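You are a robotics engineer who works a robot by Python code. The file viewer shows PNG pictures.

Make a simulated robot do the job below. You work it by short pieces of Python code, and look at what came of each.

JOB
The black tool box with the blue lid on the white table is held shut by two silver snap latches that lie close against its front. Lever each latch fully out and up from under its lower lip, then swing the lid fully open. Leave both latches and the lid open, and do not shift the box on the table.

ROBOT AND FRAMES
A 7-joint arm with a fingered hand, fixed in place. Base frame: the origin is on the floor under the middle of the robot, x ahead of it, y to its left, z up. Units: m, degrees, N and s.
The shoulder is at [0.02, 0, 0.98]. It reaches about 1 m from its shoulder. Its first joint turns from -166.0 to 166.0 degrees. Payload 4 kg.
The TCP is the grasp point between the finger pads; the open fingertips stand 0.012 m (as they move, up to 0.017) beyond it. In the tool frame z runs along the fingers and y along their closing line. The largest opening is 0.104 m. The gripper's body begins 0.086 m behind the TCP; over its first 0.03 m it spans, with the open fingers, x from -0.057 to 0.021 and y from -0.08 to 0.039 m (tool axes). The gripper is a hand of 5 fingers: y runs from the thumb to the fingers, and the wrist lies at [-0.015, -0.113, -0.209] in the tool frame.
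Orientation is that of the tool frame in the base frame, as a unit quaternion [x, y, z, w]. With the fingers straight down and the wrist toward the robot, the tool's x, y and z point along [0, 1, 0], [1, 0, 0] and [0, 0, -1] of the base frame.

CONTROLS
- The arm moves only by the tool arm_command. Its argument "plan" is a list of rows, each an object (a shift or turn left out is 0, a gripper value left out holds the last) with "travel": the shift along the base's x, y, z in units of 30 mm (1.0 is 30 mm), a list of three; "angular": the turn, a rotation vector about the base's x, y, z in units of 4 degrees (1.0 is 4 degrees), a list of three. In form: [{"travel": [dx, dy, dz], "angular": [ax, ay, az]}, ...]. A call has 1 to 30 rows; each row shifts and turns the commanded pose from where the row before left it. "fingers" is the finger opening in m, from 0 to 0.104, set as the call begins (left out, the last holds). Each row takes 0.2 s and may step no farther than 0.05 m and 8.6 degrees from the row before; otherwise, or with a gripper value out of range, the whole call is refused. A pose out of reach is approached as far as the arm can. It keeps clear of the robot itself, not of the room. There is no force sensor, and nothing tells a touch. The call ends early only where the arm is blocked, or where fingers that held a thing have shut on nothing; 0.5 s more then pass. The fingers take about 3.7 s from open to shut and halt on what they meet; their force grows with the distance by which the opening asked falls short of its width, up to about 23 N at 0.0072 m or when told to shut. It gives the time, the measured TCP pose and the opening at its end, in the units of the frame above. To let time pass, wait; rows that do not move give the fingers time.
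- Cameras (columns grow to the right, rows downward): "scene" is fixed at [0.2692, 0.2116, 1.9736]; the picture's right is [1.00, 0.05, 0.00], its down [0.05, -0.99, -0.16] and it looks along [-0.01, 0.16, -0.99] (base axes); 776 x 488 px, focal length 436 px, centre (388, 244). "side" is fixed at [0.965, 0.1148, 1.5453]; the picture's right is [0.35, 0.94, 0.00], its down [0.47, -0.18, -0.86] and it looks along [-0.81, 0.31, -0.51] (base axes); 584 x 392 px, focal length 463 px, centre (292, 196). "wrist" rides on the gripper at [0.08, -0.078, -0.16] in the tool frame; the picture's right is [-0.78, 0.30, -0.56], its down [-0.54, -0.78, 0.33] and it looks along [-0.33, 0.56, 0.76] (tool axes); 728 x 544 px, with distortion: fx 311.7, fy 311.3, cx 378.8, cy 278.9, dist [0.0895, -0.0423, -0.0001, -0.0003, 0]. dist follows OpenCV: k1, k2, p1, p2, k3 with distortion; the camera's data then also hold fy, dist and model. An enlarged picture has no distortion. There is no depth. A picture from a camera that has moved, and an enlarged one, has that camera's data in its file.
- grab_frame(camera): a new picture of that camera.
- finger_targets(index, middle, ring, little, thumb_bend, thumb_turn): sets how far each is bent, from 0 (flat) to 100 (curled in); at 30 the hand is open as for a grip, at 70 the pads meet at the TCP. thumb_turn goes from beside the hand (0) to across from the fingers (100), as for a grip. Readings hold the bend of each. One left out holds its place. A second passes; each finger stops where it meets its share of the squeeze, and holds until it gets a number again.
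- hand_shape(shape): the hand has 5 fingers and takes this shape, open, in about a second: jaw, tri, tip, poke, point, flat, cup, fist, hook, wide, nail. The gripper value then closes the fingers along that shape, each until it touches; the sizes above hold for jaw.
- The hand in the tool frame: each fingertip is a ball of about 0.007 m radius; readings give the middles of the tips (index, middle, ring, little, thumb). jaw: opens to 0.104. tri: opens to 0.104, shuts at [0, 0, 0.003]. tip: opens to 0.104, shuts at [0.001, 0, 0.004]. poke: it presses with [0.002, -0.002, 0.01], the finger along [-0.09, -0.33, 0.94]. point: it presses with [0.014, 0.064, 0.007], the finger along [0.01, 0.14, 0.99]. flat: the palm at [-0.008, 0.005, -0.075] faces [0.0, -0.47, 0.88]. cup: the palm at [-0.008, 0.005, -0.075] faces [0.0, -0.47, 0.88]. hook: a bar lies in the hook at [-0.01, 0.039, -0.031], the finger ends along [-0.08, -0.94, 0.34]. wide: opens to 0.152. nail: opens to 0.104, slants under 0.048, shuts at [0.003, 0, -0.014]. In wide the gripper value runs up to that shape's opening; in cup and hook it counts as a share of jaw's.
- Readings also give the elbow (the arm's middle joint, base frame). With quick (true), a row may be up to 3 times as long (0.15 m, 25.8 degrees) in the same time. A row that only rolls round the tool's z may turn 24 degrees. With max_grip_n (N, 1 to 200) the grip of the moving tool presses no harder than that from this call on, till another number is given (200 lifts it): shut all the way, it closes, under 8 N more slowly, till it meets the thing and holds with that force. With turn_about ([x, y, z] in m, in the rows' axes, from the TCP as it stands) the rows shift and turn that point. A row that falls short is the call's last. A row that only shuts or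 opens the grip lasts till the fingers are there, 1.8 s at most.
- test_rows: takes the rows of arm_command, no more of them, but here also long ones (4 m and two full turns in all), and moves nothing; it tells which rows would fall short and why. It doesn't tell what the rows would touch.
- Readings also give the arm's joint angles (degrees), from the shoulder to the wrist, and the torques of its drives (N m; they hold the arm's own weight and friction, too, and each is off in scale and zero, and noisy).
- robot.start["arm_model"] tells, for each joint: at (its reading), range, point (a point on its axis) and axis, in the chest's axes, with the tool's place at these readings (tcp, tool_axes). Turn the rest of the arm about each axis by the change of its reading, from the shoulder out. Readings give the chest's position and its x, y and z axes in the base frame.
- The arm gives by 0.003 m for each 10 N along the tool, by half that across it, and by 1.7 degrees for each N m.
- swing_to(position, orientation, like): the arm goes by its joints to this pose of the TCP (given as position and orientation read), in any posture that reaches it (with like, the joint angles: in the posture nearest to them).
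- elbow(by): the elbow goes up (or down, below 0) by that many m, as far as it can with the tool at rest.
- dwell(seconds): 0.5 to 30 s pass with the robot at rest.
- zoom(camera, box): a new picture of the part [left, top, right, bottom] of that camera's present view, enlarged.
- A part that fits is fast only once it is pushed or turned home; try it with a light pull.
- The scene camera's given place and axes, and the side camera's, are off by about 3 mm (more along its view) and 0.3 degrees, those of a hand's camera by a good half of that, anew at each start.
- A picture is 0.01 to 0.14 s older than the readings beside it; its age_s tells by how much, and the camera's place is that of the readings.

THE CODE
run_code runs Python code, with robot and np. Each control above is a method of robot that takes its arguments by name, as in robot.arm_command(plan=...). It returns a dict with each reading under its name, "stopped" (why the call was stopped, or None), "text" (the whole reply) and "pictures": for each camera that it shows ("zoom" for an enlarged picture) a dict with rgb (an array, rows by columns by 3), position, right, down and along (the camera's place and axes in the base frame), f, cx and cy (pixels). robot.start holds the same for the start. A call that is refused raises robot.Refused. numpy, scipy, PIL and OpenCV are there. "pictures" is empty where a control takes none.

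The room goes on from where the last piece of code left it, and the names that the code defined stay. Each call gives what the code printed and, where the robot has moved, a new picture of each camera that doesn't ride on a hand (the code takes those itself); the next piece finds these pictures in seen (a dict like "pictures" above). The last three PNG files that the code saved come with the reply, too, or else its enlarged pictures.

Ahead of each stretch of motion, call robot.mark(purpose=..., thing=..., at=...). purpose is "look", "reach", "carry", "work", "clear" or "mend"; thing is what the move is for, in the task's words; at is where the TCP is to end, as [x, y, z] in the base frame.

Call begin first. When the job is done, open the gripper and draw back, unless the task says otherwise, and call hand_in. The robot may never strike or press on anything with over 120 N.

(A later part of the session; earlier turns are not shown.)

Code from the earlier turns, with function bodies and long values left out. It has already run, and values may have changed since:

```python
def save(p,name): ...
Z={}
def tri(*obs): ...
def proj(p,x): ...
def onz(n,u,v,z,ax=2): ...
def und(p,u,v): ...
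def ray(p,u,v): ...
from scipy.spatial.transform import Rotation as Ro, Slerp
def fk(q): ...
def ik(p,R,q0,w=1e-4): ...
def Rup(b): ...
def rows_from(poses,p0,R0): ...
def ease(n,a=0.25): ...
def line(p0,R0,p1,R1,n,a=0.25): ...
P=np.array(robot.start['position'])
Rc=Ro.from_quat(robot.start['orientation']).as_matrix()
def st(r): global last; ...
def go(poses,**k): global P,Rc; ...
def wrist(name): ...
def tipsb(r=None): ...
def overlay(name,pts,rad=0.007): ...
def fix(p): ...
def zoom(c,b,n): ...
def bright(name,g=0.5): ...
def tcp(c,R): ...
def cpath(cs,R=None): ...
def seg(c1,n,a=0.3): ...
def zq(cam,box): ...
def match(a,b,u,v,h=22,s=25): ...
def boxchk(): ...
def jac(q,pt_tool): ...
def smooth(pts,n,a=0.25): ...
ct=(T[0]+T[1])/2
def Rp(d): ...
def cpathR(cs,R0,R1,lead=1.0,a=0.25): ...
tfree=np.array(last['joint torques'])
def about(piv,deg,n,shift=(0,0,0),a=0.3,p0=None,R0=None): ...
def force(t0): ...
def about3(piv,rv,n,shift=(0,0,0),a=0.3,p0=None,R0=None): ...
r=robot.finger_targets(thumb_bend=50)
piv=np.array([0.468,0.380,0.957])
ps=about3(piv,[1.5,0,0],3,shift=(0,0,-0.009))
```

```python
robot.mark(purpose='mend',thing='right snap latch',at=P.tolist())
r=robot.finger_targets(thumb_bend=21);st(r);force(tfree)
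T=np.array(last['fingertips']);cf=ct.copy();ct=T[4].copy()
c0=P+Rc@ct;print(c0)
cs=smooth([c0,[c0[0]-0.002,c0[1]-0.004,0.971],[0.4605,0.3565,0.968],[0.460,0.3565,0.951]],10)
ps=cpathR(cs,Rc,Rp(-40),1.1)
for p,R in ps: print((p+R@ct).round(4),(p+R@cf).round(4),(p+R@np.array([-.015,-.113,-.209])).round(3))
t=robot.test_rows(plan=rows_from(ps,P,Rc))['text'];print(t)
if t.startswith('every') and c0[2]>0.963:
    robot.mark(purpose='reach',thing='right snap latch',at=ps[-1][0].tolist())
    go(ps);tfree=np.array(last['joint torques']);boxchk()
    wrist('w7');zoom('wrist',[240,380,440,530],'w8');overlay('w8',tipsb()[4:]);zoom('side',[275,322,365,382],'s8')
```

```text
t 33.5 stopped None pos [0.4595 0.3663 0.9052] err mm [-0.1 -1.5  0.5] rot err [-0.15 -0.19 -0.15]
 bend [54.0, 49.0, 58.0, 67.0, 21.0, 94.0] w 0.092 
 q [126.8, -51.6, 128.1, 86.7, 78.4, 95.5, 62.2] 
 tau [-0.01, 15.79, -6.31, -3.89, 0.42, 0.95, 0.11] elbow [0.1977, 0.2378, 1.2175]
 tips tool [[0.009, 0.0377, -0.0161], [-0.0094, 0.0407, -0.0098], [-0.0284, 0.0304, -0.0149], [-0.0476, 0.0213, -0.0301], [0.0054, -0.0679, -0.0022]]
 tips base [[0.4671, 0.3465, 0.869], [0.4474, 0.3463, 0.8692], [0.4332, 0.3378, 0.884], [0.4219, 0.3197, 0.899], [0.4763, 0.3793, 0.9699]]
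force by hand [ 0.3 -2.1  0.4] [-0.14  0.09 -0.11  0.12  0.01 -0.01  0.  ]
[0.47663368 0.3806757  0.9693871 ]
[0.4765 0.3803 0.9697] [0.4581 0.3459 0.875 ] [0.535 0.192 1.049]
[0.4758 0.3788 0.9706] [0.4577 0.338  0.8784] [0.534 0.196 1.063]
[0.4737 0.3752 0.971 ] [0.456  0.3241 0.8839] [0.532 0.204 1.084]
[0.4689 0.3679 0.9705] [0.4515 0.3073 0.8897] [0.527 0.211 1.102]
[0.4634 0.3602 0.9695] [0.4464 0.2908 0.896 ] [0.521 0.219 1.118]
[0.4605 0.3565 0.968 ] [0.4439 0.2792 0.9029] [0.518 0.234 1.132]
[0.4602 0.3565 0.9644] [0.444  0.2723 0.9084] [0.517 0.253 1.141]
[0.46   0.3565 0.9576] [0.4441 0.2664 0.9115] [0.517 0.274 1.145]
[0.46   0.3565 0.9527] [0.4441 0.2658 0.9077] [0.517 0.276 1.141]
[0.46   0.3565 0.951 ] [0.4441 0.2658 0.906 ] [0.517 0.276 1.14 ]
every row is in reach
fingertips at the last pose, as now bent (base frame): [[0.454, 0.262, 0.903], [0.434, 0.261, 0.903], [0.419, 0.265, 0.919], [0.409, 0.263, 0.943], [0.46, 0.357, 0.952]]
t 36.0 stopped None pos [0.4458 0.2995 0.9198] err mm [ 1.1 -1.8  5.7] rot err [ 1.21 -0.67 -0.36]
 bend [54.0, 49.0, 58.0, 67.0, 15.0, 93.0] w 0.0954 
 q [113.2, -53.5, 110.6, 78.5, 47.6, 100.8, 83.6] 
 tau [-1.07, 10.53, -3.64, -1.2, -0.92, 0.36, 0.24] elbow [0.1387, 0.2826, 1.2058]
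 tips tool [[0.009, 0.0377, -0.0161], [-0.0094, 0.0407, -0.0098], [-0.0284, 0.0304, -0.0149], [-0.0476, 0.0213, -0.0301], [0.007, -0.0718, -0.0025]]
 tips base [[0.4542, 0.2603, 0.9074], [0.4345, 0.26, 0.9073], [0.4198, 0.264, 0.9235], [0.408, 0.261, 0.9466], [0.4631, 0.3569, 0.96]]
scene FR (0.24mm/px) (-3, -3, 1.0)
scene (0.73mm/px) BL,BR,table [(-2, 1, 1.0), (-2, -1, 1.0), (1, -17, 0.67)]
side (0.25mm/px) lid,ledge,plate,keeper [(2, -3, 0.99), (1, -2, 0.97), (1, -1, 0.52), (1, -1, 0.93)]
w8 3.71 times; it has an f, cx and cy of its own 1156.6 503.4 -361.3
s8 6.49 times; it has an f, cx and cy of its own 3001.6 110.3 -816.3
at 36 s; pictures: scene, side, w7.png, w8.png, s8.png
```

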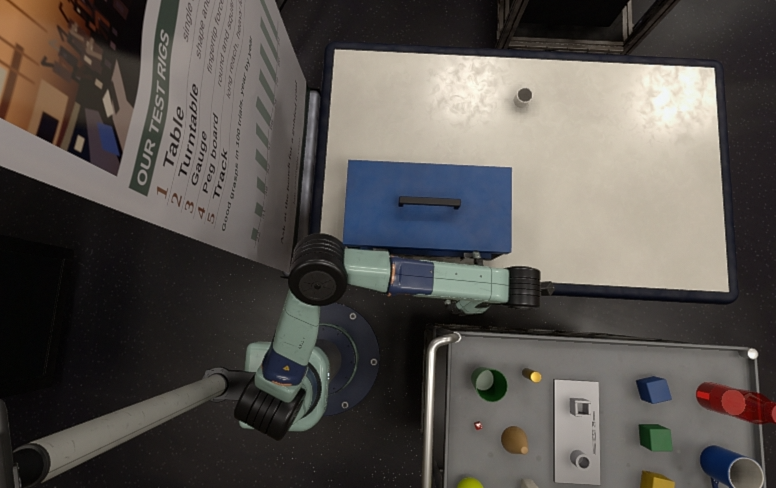

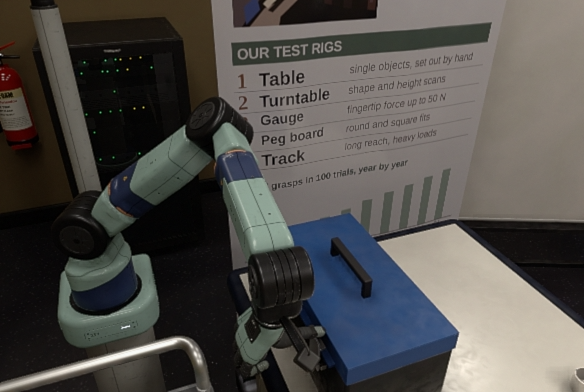

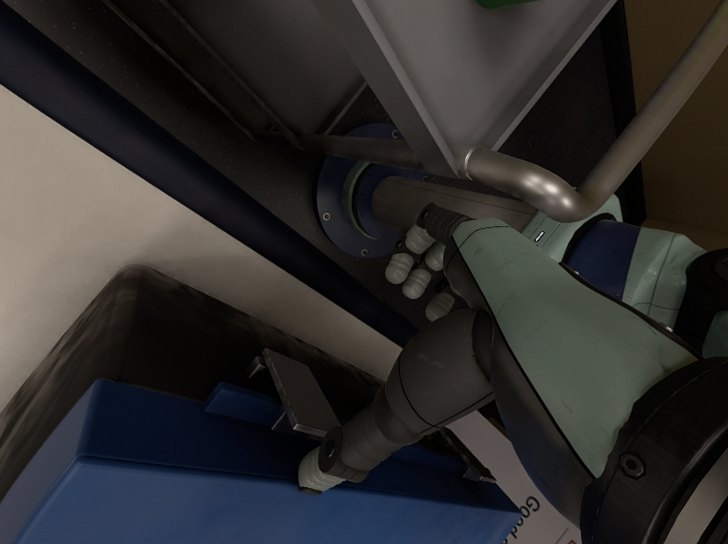

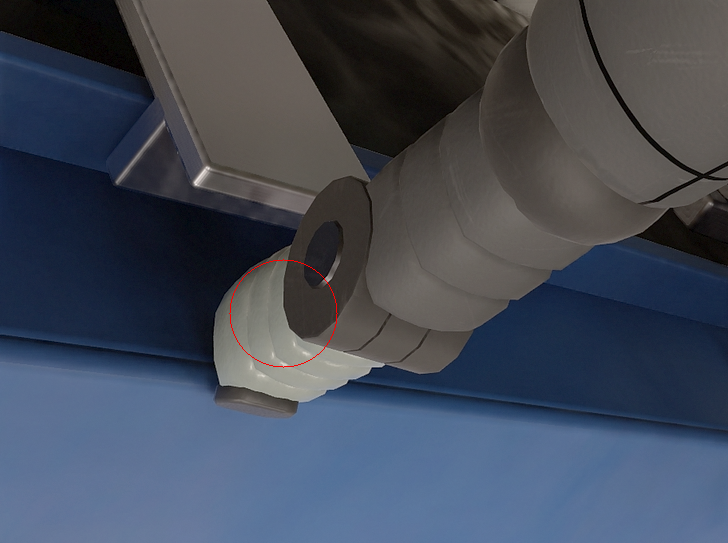

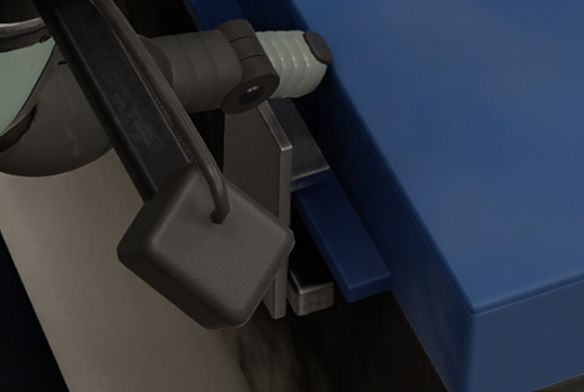

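```python
c0=P+Rc@ct
cs=smooth([c0,[0.460,0.353,0.955],[0.460,0.354,0.9475],[0.460,0.3475,0.947]],8,0.15)
ps=cpath(cs)
robot.mark(purpose='work',thing='right snap latch',at=ps[-1][0].tolist())
go(ps);boxchk()
wrist('w7');zoom('wrist',[210,340,430,505],'w8');overlay('w8',tipsb()[4:]);zoom('side',[275,322,365,382],'s8')
```

```text
t 38.1 stopped None pos [0.4466 0.2922 0.9131] err mm [ 1.9 -0.1  3. ] rot err [ 0.66 -0.39 -0.05]
 bend [54.0, 49.0, 58.0, 67.0, 34.0, 93.0] w 0.0921 
 q [113.4, -53.9, 110.4, 79.5, 47.0, 100.3, 82.3] 
 tau [0.07, 12.89, -6.42, -2.08, -0.63, 0.26, 0.21] elbow [0.142, 0.2813, 1.206]
 tips tool [[0.009, 0.0377, -0.0161], [-0.0094, 0.0407, -0.0098], [-0.0284, 0.0304, -0.0149], [-0.0476, 0.0213, -0.0301], [0.0066, -0.0685, -0.0012]]
 tips base [[0.4551, 0.2529, 0.901], [0.4355, 0.2526, 0.901], [0.4208, 0.2565, 0.9172], [0.4092, 0.2538, 0.9404], [0.4626, 0.3481, 0.9499]]
scene FR (0.24mm/px) (-3, -3, 1.0)
scene (0.73mm/px) BL,BR,table [(-2, 1, 1.0), (-2, -1, 1.0), (4, -19, 0.68)]
side (0.25mm/px) lid,ledge,plate,keeper [(2, -3, 1.0), (1, -2, 0.98), (-9, 4, 0.65), (1, -1, 0.93)]
w8 3.38 times; it has an f, cx and cy of its own 1052.1 556.0 -198.8
s8 6.49 times; it has an f, cx and cy of its own 3001.6 110.3 -816.3
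at 38 s; pictures: scene, side, w7.png, w8.png, s8.png
```

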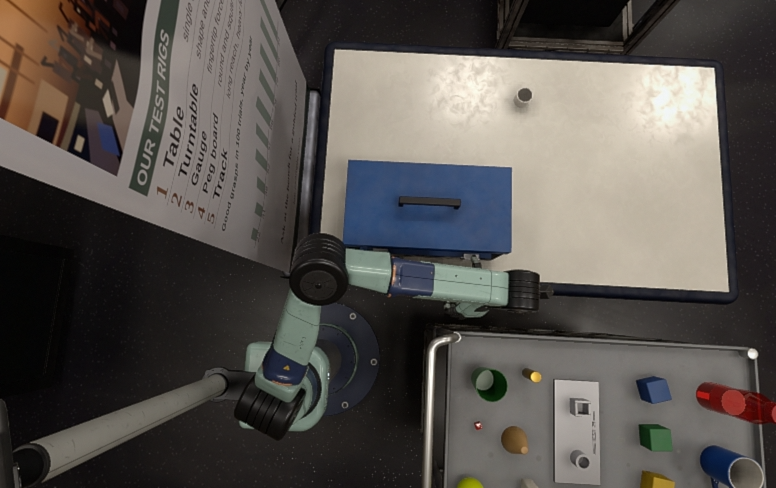

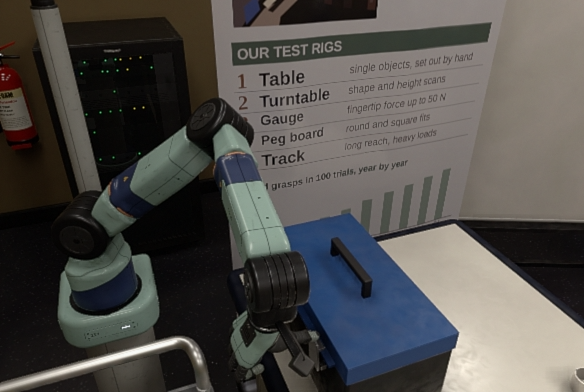

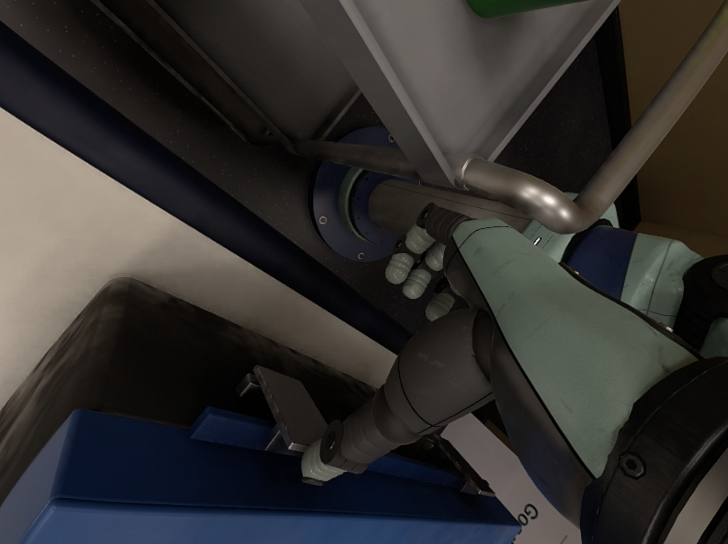

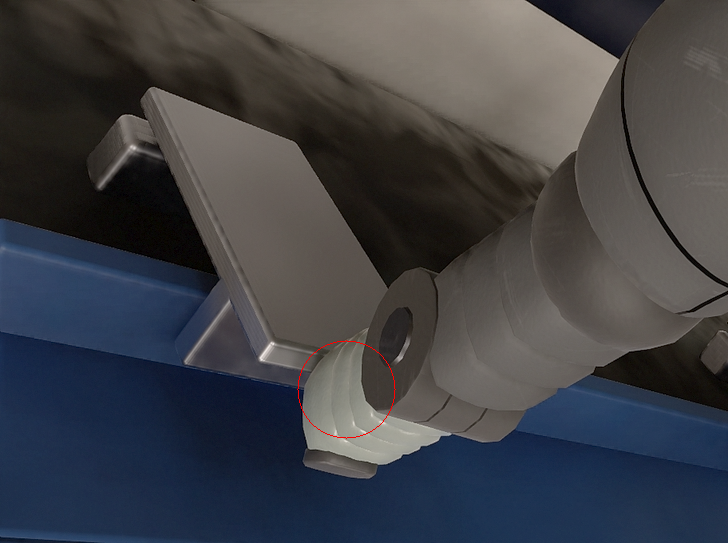

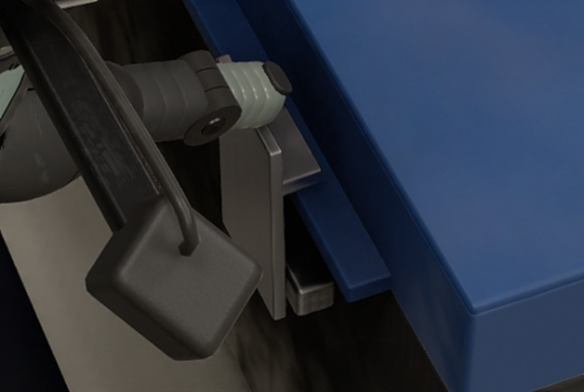

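```python
c0=P+Rc@ct
cs=smooth([c0,[0.460,0.3465,0.9435],[0.460,0.338,0.941]],6,0.2)
ps=cpathR(cs,Rc,Rp(-52))
t=robot.test_rows(plan=rows_from(ps,P,Rc))['text'];print(t)
robot.mark(purpose='work',thing='right snap latch',at=ps[-1][0].tolist())
go(ps);boxchk()
wrist('w7');zoom('wrist',[210,340,430,505],'w8');overlay('w8',tipsb()[4:]);zoom('side',[265,322,365,389],'s8')
```

```text
every row is in reach
fingertips at the last pose, as now bent (base frame): [[0.454, 0.235, 0.914], [0.434, 0.235, 0.914], [0.419, 0.242, 0.929], [0.409, 0.245, 0.952], [0.462, 0.338, 0.941]]
t 39.9 stopped None pos [0.4449 0.2756 0.9187] err mm [ 0.2 -0.7  2.4] rot err [ 0.22 -0.06 -0.07]
 bend [54.0, 49.0, 58.0, 67.0, 34.0, 92.0] w 0.0873 
 q [112.0, -56.9, 108.2, 75.2, 39.1, 104.4, 86.8] 
 tau [0.37, 14.85, -9.02, -3.35, -0.44, 0.74, 0.15] elbow [0.1358, 0.2972, 1.1867]
 tips tool [[0.009, 0.0377, -0.0161], [-0.0094, 0.0407, -0.0098], [-0.0284, 0.0304, -0.0149], [-0.0476, 0.0213, -0.0301], [0.0091, -0.0633, 0.0007]]
 tips base [[0.4534, 0.2346, 0.9153], [0.4337, 0.2343, 0.9155], [0.4191, 0.2417, 0.9306], [0.4076, 0.244, 0.9539], [0.4621, 0.3341, 0.9381]]
scene FR (0.24mm/px) (25, 19, 0.6)
scene (0.73mm/px) BL,BR,table [(-2, 1, 1.0), (-2, -1, 1.0), (19, 24, 0.35)]
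side (0.25mm/px) lid,ledge,plate,keeper [(2, -3, 0.99), (2, -1, 0.92), (-18, -22, 0.5), (20, 0, 0.28)]
w8 3.38 times; it has an f, cx and cy of its own 1052.1 556.0 -198.8
s8 5.84 times; it has an f, cx and cy of its own 2701.4 157.7 -735.5
at 40 s; pictures: scene, side, w7.png, w8.png, s8.png
```

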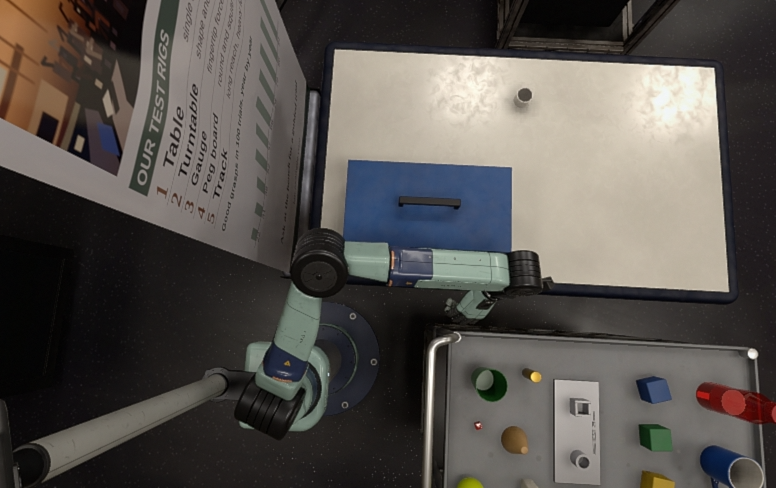

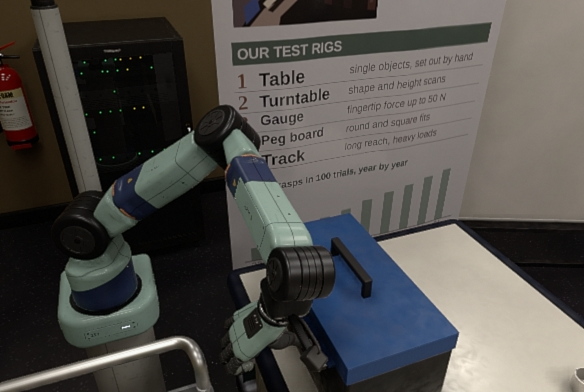

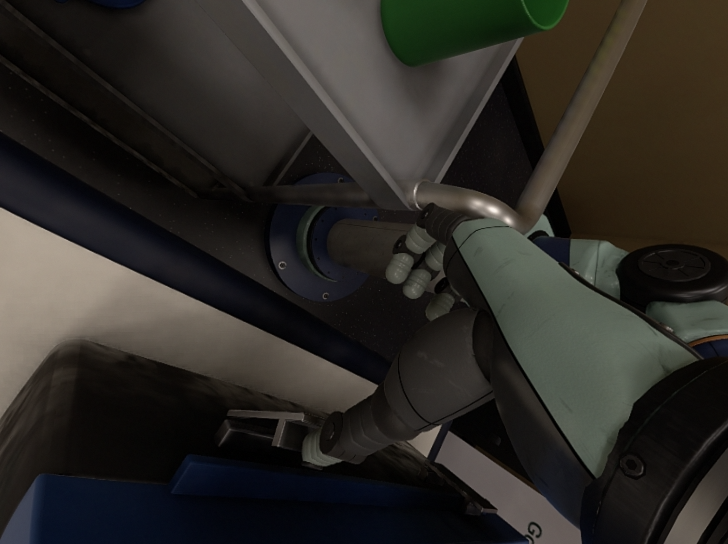

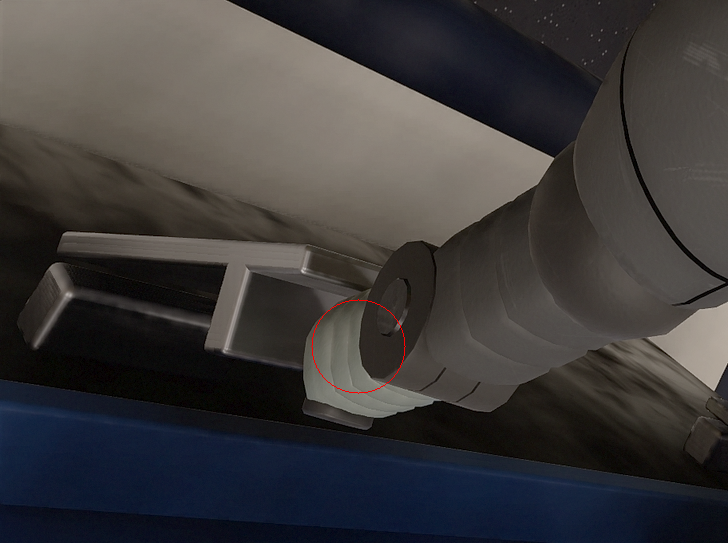

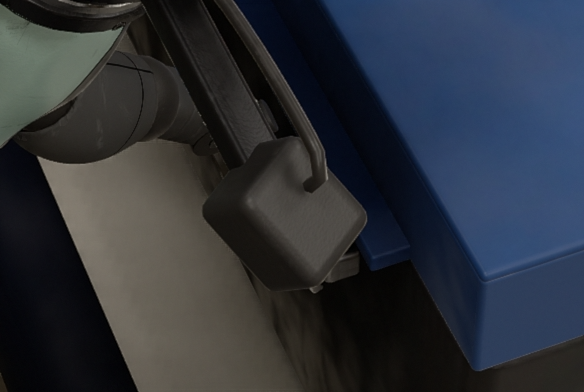

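```python
xe=0.4772
for n,uv in [('bot outer',(65,232)),('bot inner',(57,251)),('top outer',(309,245)),('top inner',(302,272)),('hook tip top',(223,352)),('hook tip bot',(204,348))]:
    print(n,onz('w8',*uv,xe,0))
print('cart post',tri(('scene',455,337),('w0',190,302),('w7',417,195)),'cart corner',tri(('h2',384,55),('w7',410,216)), 'bend',tri(('scene',433,347),('w0',178,338),('side',185,343),('w7',515,220)))
def Ry(yaw,d): return Ro.from_rotvec([0,0,np.radians(yaw)]).as_matrix()@Rp(d)
T=np.array(last['fingertips'])
HP=np.array([[0.012,0.074,-0.035],[-0.012,0.074,-0.035],[-0.035,0.07,-0.035],[-0.055,0.055,-0.045],[0.015,0.045,-0.08],[-0.058,0.035,-0.085],[-0.01,0.066,-0.012],[-.015,-.113,-.209],[.08,-.078,-.16]])
for yw,d in [(0,-52),(-40,-52),(-45,-45)]:
    print(yw,d);print((np.vstack([T[:4],HP])-T[4])@Ry(yw,d).T*1000//1)
```

```text
bot outer [0.4772 0.3524 0.8774]
bot inner [0.4772 0.3554 0.8785]
top outer [0.4772 0.3239 0.9346]
top inner [0.4772 0.3271 0.9362]
hook tip top [0.4772 0.3424 0.9303]
hook tip bot [0.4772 0.3442 0.9262]
cart post (array([0.4377, 0.1585, 0.8754]), [0.002, 0.0032, 0.0012]) cart corner (array([0.4225, 0.1731, 0.8652]), [0.0027, 0.0027]) bend (array([0.3771, 0.1374, 0.926 ]), [0.0012, 0.0025, 0.0044, 0.0022])
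0 -52
[[  -9. -100.  -23.]
 [ -29. -100.  -23.]
 [ -43.  -93.   -8.]
 [ -55.  -91.   16.]
 [  -5. -141.  -21.]
 [ -27. -141.  -12.]
 [ -48. -137.   -2.]
 [ -61. -127.   19.]
 [  17. -132.   27.]
 [ -48. -125.   62.]
 [ -32. -125.  -30.]
 [  54.  -37.  206.]
 [ 122.  -50.  117.]]
-40 -52
[[ -71.  -71.  -23.]
 [ -86.  -59.  -23.]
 [ -93.  -44.   -8.]
 [-100.  -35.   16.]
 [ -94. -105.  -21.]
 [-111.  -91.  -12.]
 [-125.  -75.   -2.]
 [-129.  -59.   19.]
 [ -72. -112.   27.]
 [-117.  -65.   62.]
 [-104.  -75.  -30.]
 [  18.  -63.  206.]
 [  61. -117.  117.]]
-45 -45
[[ -75.  -62.  -35.]
 [ -89.  -49.  -35.]
 [ -95.  -34.  -19.]
 [-104.  -27.    5.]
 [-100.  -94.  -38.]
 [-117.  -79.  -29.]
 [-130.  -63.  -19.]
 [-134.  -48.    3.]
 [ -83. -107.   11.]
 [-127.  -59.   46.]
 [-107.  -63.  -45.]
 [  -5.  -82.  200.]
 [  41. -131.  110.]]
at 40 s; pictures: none, as the robot has not moved
```

```python
ct=T[4].copy();PV=np.array([0.354,0.890])
def arc(x,a,r=0.055): return np.array([x,PV[0]-r*np.sin(np.radians(a)),PV[1]+r*np.cos(np.radians(a))])
c0=P+Rc@ct;print(c0)
a0=np.degrees(np.arctan2(PV[0]-c0[1],c0[2]-PV[1]));r0=np.hypot(PV[0]-c0[1],c0[2]-PV[1])
cs=[arc(c0[0]+(0.459-c0[0])*s,a0+(76-a0)*s,r0+(0.055-r0)*min(1,2*s)) for s in ease(12,0.25)]
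ps=cpathR(cs,Rc,Ry(-55,-48),1.15)
def segd(x,a,b):
    a=np.array(a);b=np.array(b);t=np.clip((x-a)@(b-a)/((b-a)@(b-a)),0,1);return np.linalg.norm(x-a-t*(b-a))
def cartd(p,R):
    pts=p+HP@R.T
    return min(min(segd(x,(0.438,0.159,0.87),(0.39,0.158,0.925)),segd(x,(0.39,0.158,0.925),(0.377,0.13,0.926)),segd(x,(0.377,0.13,0.926),(0.377,-0.3,0.926)))-0.012-r for x,r in zip(pts,[0]*7+[0.06,0.04]))
print([round(cartd(*p),3) for p in ps])
t=robot.test_rows(plan=rows_from(ps,P,Rc))['text'];print(t)
if t.startswith('every'):
    robot.mark(purpose='work',thing='right snap latch',at=ps[-1][0].tolist())
    go(ps);boxchk()
    wrist('w7');zoom('wrist',[180,370,410,544],'w8');overlay('w8',tipsb()[4:]);zoom('side',[255,325,355,392],'s8')
```

```text
[0.4618285  0.3349046  0.93549227]
[np.float64(0.034), np.float64(0.03), np.float64(0.026), np.float64(0.02), np.float64(0.022), np.float64(0.031), np.float64(0.029), np.float64(0.034), np.float64(0.045), np.float64(0.049), np.float64(0.048), np.float64(0.048)]
every row is in reach
fingertips at the last pose, as now bent (base frame): [[0.374, 0.252, 0.874], [0.362, 0.268, 0.875], [0.359, 0.283, 0.89], [0.354, 0.293, 0.914], [0.459, 0.3, 0.904]]
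t 42.9 stopped None pos [0.4027 0.2832 0.8807] err mm [0.3 1.3 0.6] rot err [0.16 0.01 0.06]
 bend [54.0, 49.0, 58.0, 67.0, 35.0, 92.0] w 0.0869 
 q [102.6, -55.4, 101.3, 97.3, 62.5, 99.1, 128.9] 
 tau [-0.55, 13.25, -9.62, -2.87, -0.02, 0.66, 0.11] elbow [0.0886, 0.3032, 1.1956]
 tips tool [[0.009, 0.0377, -0.0161], [-0.0094, 0.0407, -0.0098], [-0.0284, 0.0304, -0.0149], [-0.0476, 0.0213, -0.0301], [0.0093, -0.0629, 0.0005]]
 tips base [[0.3743, 0.2529, 0.8746], [0.3627, 0.2688, 0.8748], [0.3596, 0.2843, 0.8903], [0.3536, 0.2941, 0.9138], [0.459, 0.3015, 0.9039]]
scene FR (0.24mm/px) (-3, -3, 1.0)
scene (0.73mm/px) BL,BR,table [(-2, 1, 1.0), (-2, -1, 1.0), (8, 18, 0.92)]
side (0.25mm/px) lid,ledge,plate,keeper [(1, -3, 1.0), (1, -2, 0.99), (-10, -5, 0.58), (0, -3, 0.55)]
w8 3.26 times; it has an f, cx and cy of its own 1015.1 626.8 -287.7
s8 5.84 times; it has an f, cx and cy of its own 2701.4 216.1 -752.6
at 43 s; pictures: scene, side, w7.png, w8.png, s8.png
```

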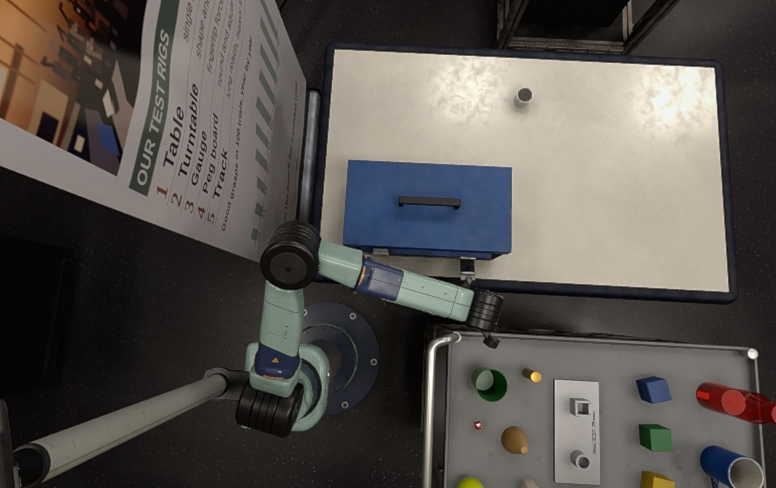

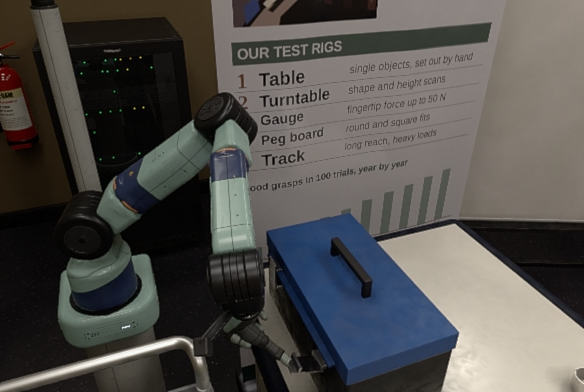

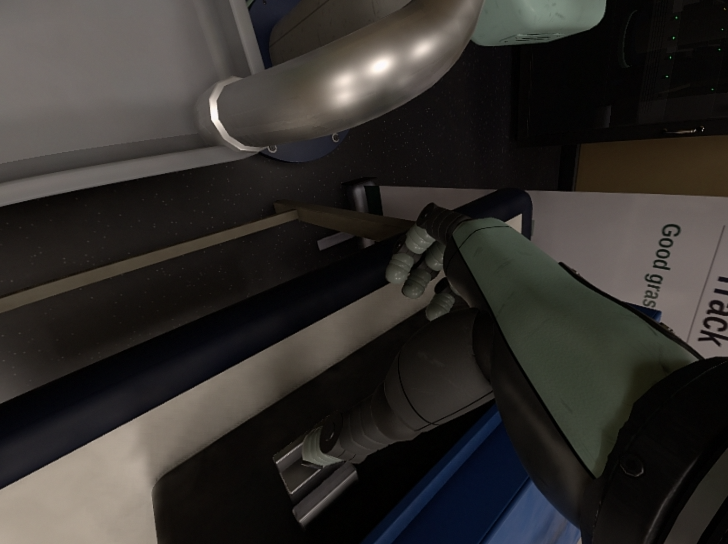

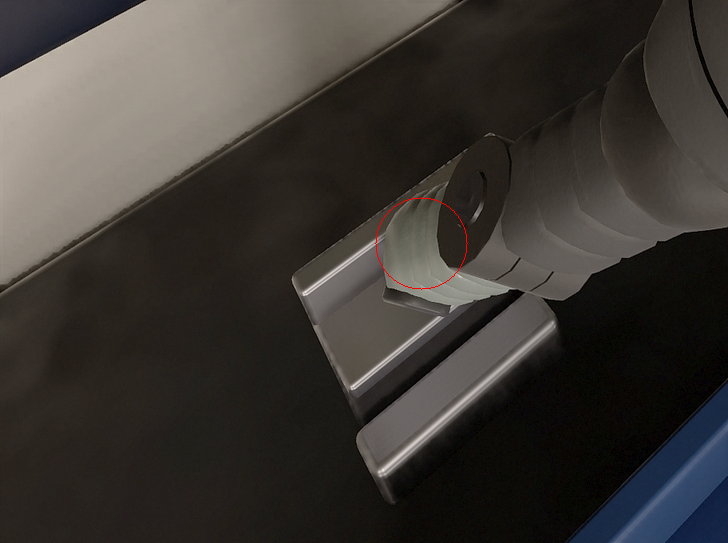

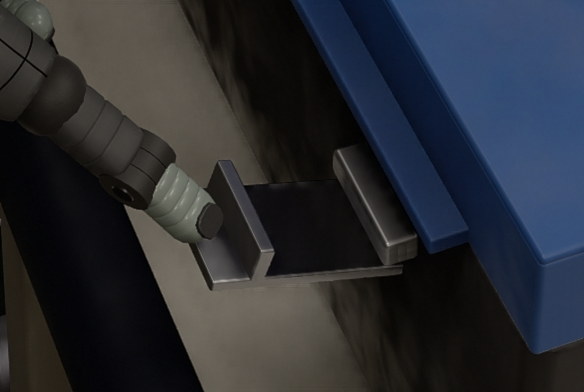

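```python
print(tri(('s8',212,283),('w8',304,293)),tri(('s8',262,253),('w8',353,388)),tri(('s8',389,245),('w8',379,472)))
def lang(n,top,bot,x):
    a=onz(n,*top,x,0);b=onz(n,*bot,x,0);print(a,b,'angle',np.degrees(np.arctan2(b[1]-a[1],a[2]-b[2])).round(1),'len',np.linalg.norm(a-b).round(4))
lang('s8',(211,290),(402,273),0.4775)
# banner near edge: vertical line seen in both fixed cameras
def plane(n,a,b):
    o,d1=ray(Z[n],*a);_,d2=ray(Z[n],*b);N=np.cross(d1,d2);N/=np.linalg.norm(N);return N,N@o
N1,d1=plane('scene',(0,165),(280,272));N2,d2=plane('side',(212,0),(233,268))
for z in (0.6,1.0,1.2,1.4): print(z,np.linalg.solve(np.array([N1[:2],N2[:2]]),[d1-N1[2]*z,d2-N2[2]*z]).round(3))
N1,d1=plane('scene',(277,0),(306,92));N2,d2=plane('side',(507,0),(458,220))
for z in (0.6,1.0,1.2): print('far',z,np.linalg.solve(np.array([N1[:2],N2[:2]]),[d1-N1[2]*z,d2-N2[2]*z]).round(3))
zoom('scene',[180,170,400,330],'t5');zoom('side',[110,60,310,230],'s9');
```

```text
(array([0.4774, 0.3002, 0.8967]), [0.0026, 0.0026]) (array([0.4775, 0.3154, 0.9033]), [0.0028, 0.0028]) (array([0.4786, 0.3552, 0.8904]), [0.0025, 0.0025])
[0.4775 0.2991 0.8902] [0.4775 0.3603 0.8705] angle 72.2 len 0.0643
0.6 [-0.171  0.347]
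1.0 [-0.181  0.351]
1.2 [-0.186  0.352]
1.4 [-0.191  0.354]
far 0.6 [-0.15   1.193]
far 1.0 [-0.133  1.178]
far 1.2 [-0.124  1.171]
t5 3.05 times; it has an f, cx and cy of its own 1329.0 686.9 225.7
s9 2.31 times; it has an f, cx and cy of its own 1066.6 481.1 313.6
at 43 s; pictures: t5.png, s9.png
```

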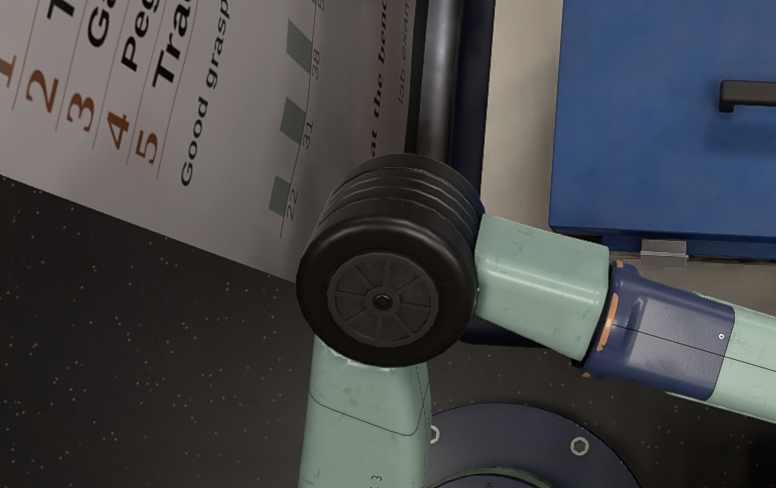

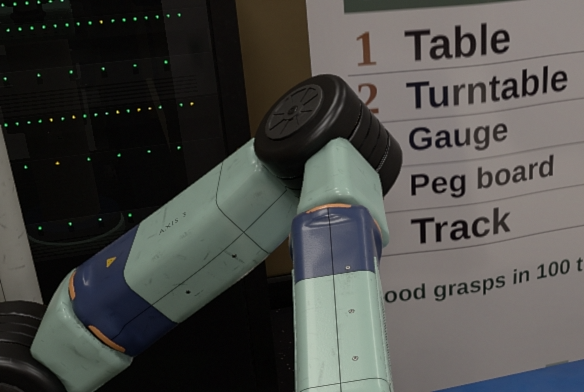

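```python
PV=np.array([0.359,0.8855]);ct=np.array(last['fingertips'])[4].copy()
def ang(c): return np.degrees(np.arctan2(PV[0]-c[1],c[2]-PV[1])),np.hypot(PV[0]-c[1],c[2]-PV[1])
def arcto(a1,r1,n,R1=None):
    c0=P+Rc@ct;a0,r0=ang(c0)
    return cpathR([arc(c0[0],a0+(a1-a0)*s,r0+(r1-r0)*s) for s in ease(n,0.3)],Rc,Rc if R1 is None else R1)
tfree=np.array(last['joint torques'])
for a in (86,96,106):
    ps=arcto(a,0.0615,3)
    robot.mark(purpose='work',thing='right snap latch',at=ps[-1][0].tolist())
    r=go(ps);force(tfree);am=ang(tipsb()[4]);print('cmd',a,'is',am,cartd(P,Rc))
    if a-am[0]>2.2: break
boxchk();wrist('w7');zoom('side',[255,325,355,392],'s8');zoom('wrist',[180,370,410,544],'w8');overlay('w8',tipsb()[4:])
```

```text
t 43.9 stopped None pos [0.4017 0.2807 0.8685] err mm [-0.7  1.4  1.8] rot err [ 0.43 -0.24 -0.04]
 bend [54.0, 49.0, 58.0, 67.0, 34.0, 93.0] w 0.0886 
 q [102.9, -56.2, 102.0, 98.3, 63.4, 97.8, 127.8] 
 tau [0.18, 11.96, -6.96, -2.89, 0.1, 0.43, 0.06] elbow [0.0903, 0.308, 1.188]
 tips tool [[0.009, 0.0377, -0.0161], [-0.0094, 0.0407, -0.0098], [-0.0284, 0.0304, -0.0149], [-0.0476, 0.0213, -0.0301], [0.0077, -0.0637, -0.0008]]
 tips base [[0.3733, 0.2505, 0.8621], [0.3617, 0.2664, 0.8623], [0.3586, 0.2819, 0.878], [0.3525, 0.2916, 0.9015], [0.4575, 0.2996, 0.894]]
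force by hand [ 1.6  2.1 -5.1] [ 1.15  0.5   0.97 -0.14 -0.01  0.04 -0.08]
cmd 86 is (np.float64(81.86838415420333), np.float64(0.06000349682287176)) 0.04829024214423461
scene FR (0.24mm/px) (-3, -3, 1.0)
scene (0.73mm/px) BL,BR,table [(-2, 1, 1.0), (-2, -1, 1.0), (14, 16, 0.92)]
side (0.25mm/px) lid,ledge,plate,keeper [(1, -3, 1.0), (1, -2, 0.99), (-11, -6, 0.58), (0, -3, 0.52)]
s8 5.84 times; it has an f, cx and cy of its own 2701.4 216.1 -752.6
w8 3.26 times; it has an f, cx and cy of its own 1015.1 626.8 -287.7
at 44 s; pictures: scene, side, w7.png, s8.png, w8.png
```

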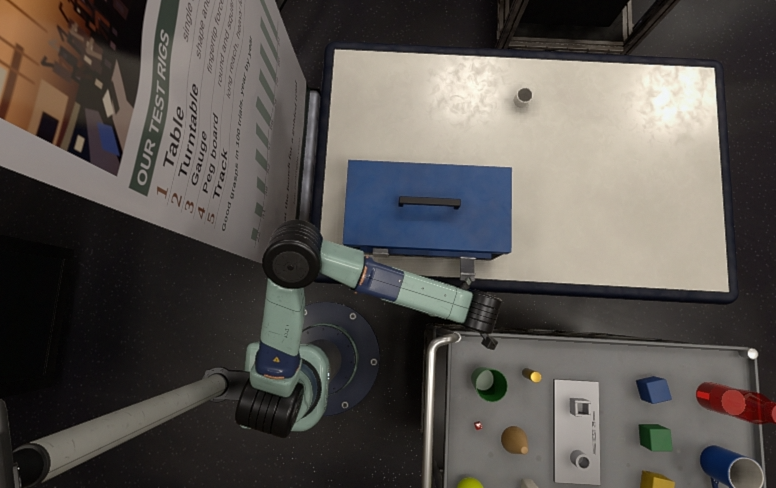

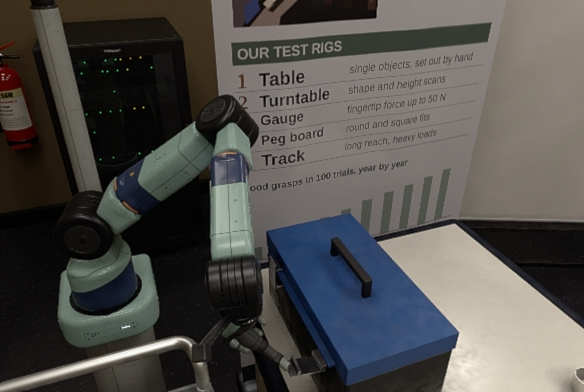

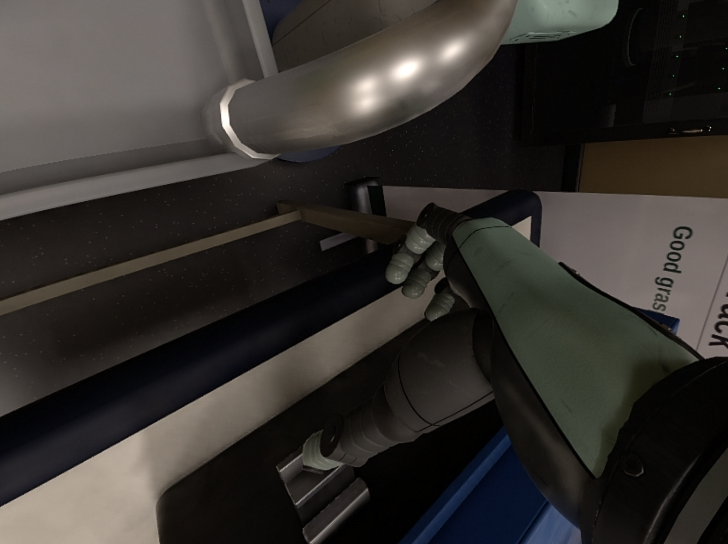

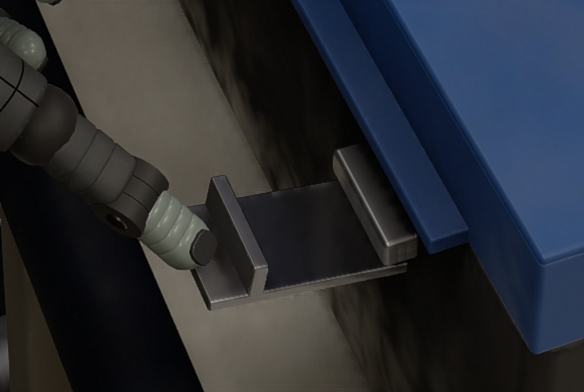

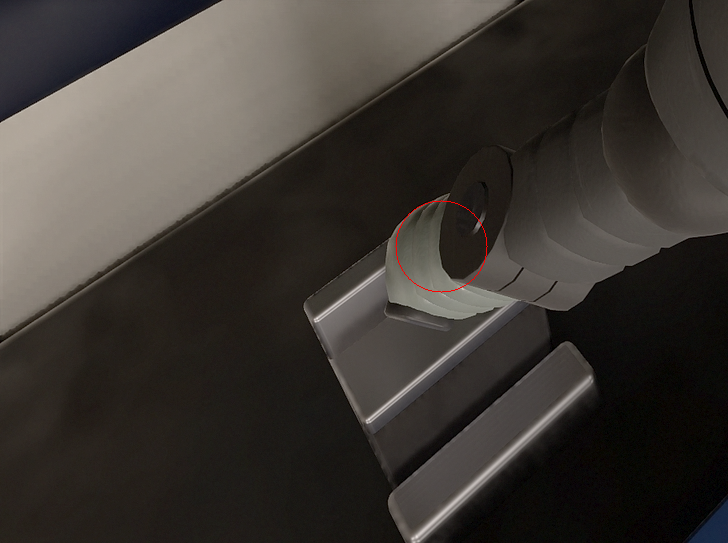

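```python
lang('s8',(210,309),(407,272),0.4775);old=Z['s8']['rgb'].copy()
ps=arcto(90,0.0615,2)
robot.mark(purpose='work',thing='right snap latch',at=ps[-1][0].tolist())
r=go(ps);force(tfree);print(ang(tipsb()[4]))
boxchk();zoom('side',[255,325,355,392],'s8');print(match(old,Z['s8']['rgb'],250,285))
```

```text
[0.4775 0.2988 0.882 ] [0.4775 0.362  0.8702] angle 79.4 len 0.0643
t 44.7 stopped None pos [0.403  0.2776 0.8658] err mm [ 0.6 -1.6  3.4] rot err [ 0.52 -0.57 -0.02]
 bend [54.0, 49.0, 58.0, 67.0, 34.0, 93.0] w 0.0896 
 q [103.0, -56.4, 102.1, 98.8, 63.7, 97.2, 127.2] 
 tau [-0.46, 10.92, -6.32, -2.41, 0.1, 0.07, 0.17] elbow [0.0865, 0.306, 1.1902]
 tips tool [[0.009, 0.0377, -0.0161], [-0.0094, 0.0407, -0.0098], [-0.0284, 0.0304, -0.0149], [-0.0476, 0.0213, -0.0301], [0.006, -0.066, -0.0011]]
 tips base [[0.3746, 0.2474, 0.8592], [0.3631, 0.2633, 0.8594], [0.3598, 0.2787, 0.875], [0.3536, 0.2884, 0.8985], [0.4595, 0.2985, 0.8935]]
force by hand [ 3.1  2.9 -8.6] [ 0.41  0.68  0.72  0.15  0.01 -0.03 -0.04]
(np.float64(82.45617413460333), np.float64(0.06104637413549662))
scene FR (0.24mm/px) (-3, -3, 1.0)
scene (0.73mm/px) BL,BR,table [(-2, 1, 1.0), (-2, -1, 1.0), (14, 16, 0.91)]
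side (0.25mm/px) lid,ledge,plate,keeper [(1, -3, 1.0), (1, -2, 0.99), (-10, -5, 0.58), (0, -3, 0.52)]
s8 5.84 times; it has an f, cx and cy of its own 2701.4 216.1 -752.6
(0, 0, 1.0)
at 45 s; pictures: scene, side, s8.png
```

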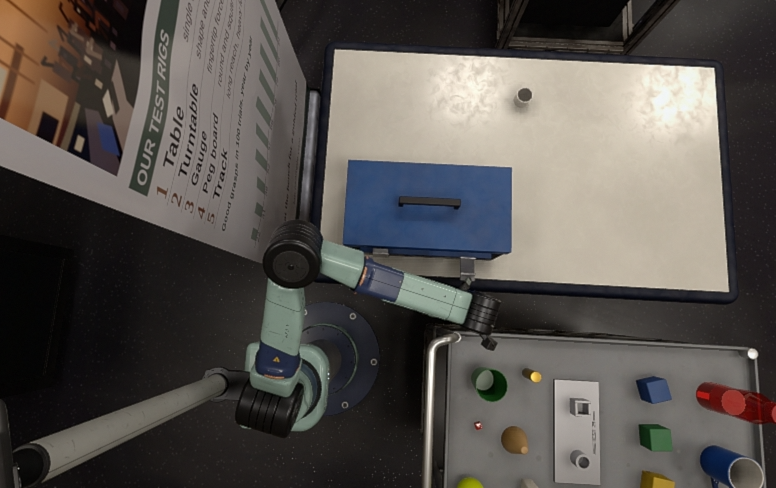

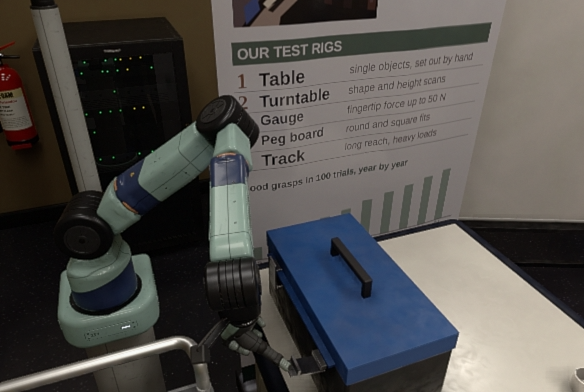

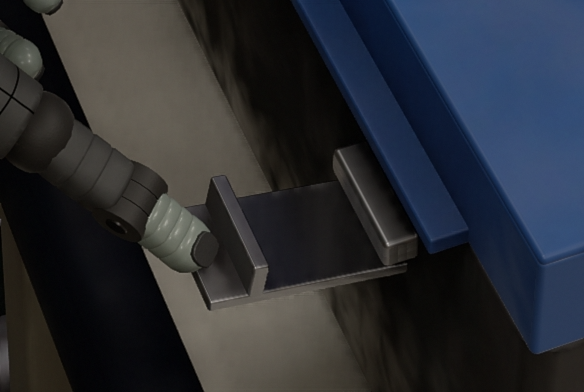

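```python
ct=np.array([0.008,-0.064,-0.0003]);XL=0.2413
c0=P+Rc@ct
cs=smooth([c0,[c0[0]-0.002,0.297,0.92],[0.36,0.312,0.968],[XL+0.01,0.346,0.972],[XL,0.351,0.961]],14,0.2)
ps=cpathR(cs,Rc,Ry(-18,-46),1.0,0.45)
for p,R in ps: print((p+R@ct).round(3),'max y of fingers',(p+np.vstack([T[:4],HP[:7]])@R.T)[:,1].max().round(3),round(cartd(p,R),3))
t=robot.test_rows(plan=rows_from(ps,P,Rc))['text'];print(t)
if t.startswith('every') and min(cartd(*p) for p in ps)>0.03:
    robot.mark(purpose='reach',thing='left snap latch',at=ps[-1][0].tolist())
    go(ps);boxchk();tfree=np.array(last['joint torques'])
    wrist('w7');zoom('wrist',[210,340,430,505],'w8');overlay('w8',tipsb()[4:]);zoom('side',[235,235,335,302],'s8')
```

```text
[0.459 0.298 0.89 ] max y of fingers 0.289 0.047
[0.459 0.297 0.899] max y of fingers 0.286 0.042
[0.458 0.297 0.913] max y of fingers 0.283 0.038
[0.453 0.297 0.928] max y of fingers 0.278 0.038
[0.432 0.3   0.944] max y of fingers 0.275 0.052
[0.4   0.305 0.958] max y of fingers 0.272 0.076
[0.368 0.31  0.967] max y of fingers 0.269 0.097
[0.339 0.317 0.969] max y of fingers 0.268 0.11
[0.305 0.327 0.971] max y of fingers 0.271 0.115
[0.274 0.337 0.972] max y of fingers 0.276 0.124
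[0.253 0.345 0.972] max y of fingers 0.28 0.132
[0.245 0.349 0.968] max y of fingers 0.281 0.134
[0.242 0.351 0.963] max y of fingers 0.281 0.132
[0.241 0.351 0.961] max y of fingers 0.281 0.131
every row is in reach
fingertips at the last pose, as now bent (base frame): [[0.204, 0.261, 0.927], [0.185, 0.267, 0.928], [0.173, 0.277, 0.943], [0.163, 0.281, 0.966], [0.241, 0.353, 0.964]]
t 47.9 stopped None pos [0.2095 0.3041 0.9353] err mm [1.3 1.6 1. ] rot err [-0.24 -0.23 -0.06]
 bend [54.0, 49.0, 58.0, 67.0, 35.0, 92.0] w 0.0868 
 q [65.3, -43.2, 87.1, 112.5, 45.6, 97.9, 111.1] 
 tau [-0.66, 8.5, -6.91, -3.77, -0.17, 0.6, 0.04] elbow [-0.0888, 0.2372, 1.2583]
 tips tool [[0.009, 0.0377, -0.0161], [-0.0094, 0.0407, -0.0098], [-0.0284, 0.0304, -0.0149], [-0.0476, 0.0213, -0.0301], [0.0088, -0.0633, 0.0008]]
 tips base [[0.2051, 0.263, 0.928], [0.1863, 0.2688, 0.928], [0.1742, 0.2789, 0.9437], [0.1631, 0.2825, 0.9671], [0.2428, 0.3525, 0.9604]]
scene FR (0.24mm/px) (-3, -3, 1.0)
scene (0.73mm/px) BL,BR,table [(-2, 1, 1.0), (-2, -1, 1.0), (-12, 20, 0.27)]
side (0.25mm/px) lid,ledge,plate,keeper [(1, -3, 1.0), (1, -3, 0.99), (-11, -6, 0.56), (0, -3, 0.59)]
w8 3.38 times; it has an f, cx and cy of its own 1052.1 556.0 -198.8
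s8 5.84 times; it has an f, cx and cy of its own 2701.4 332.9 -227.4
at 48 s; pictures: scene, side, w7.png, w8.png, s8.png
```

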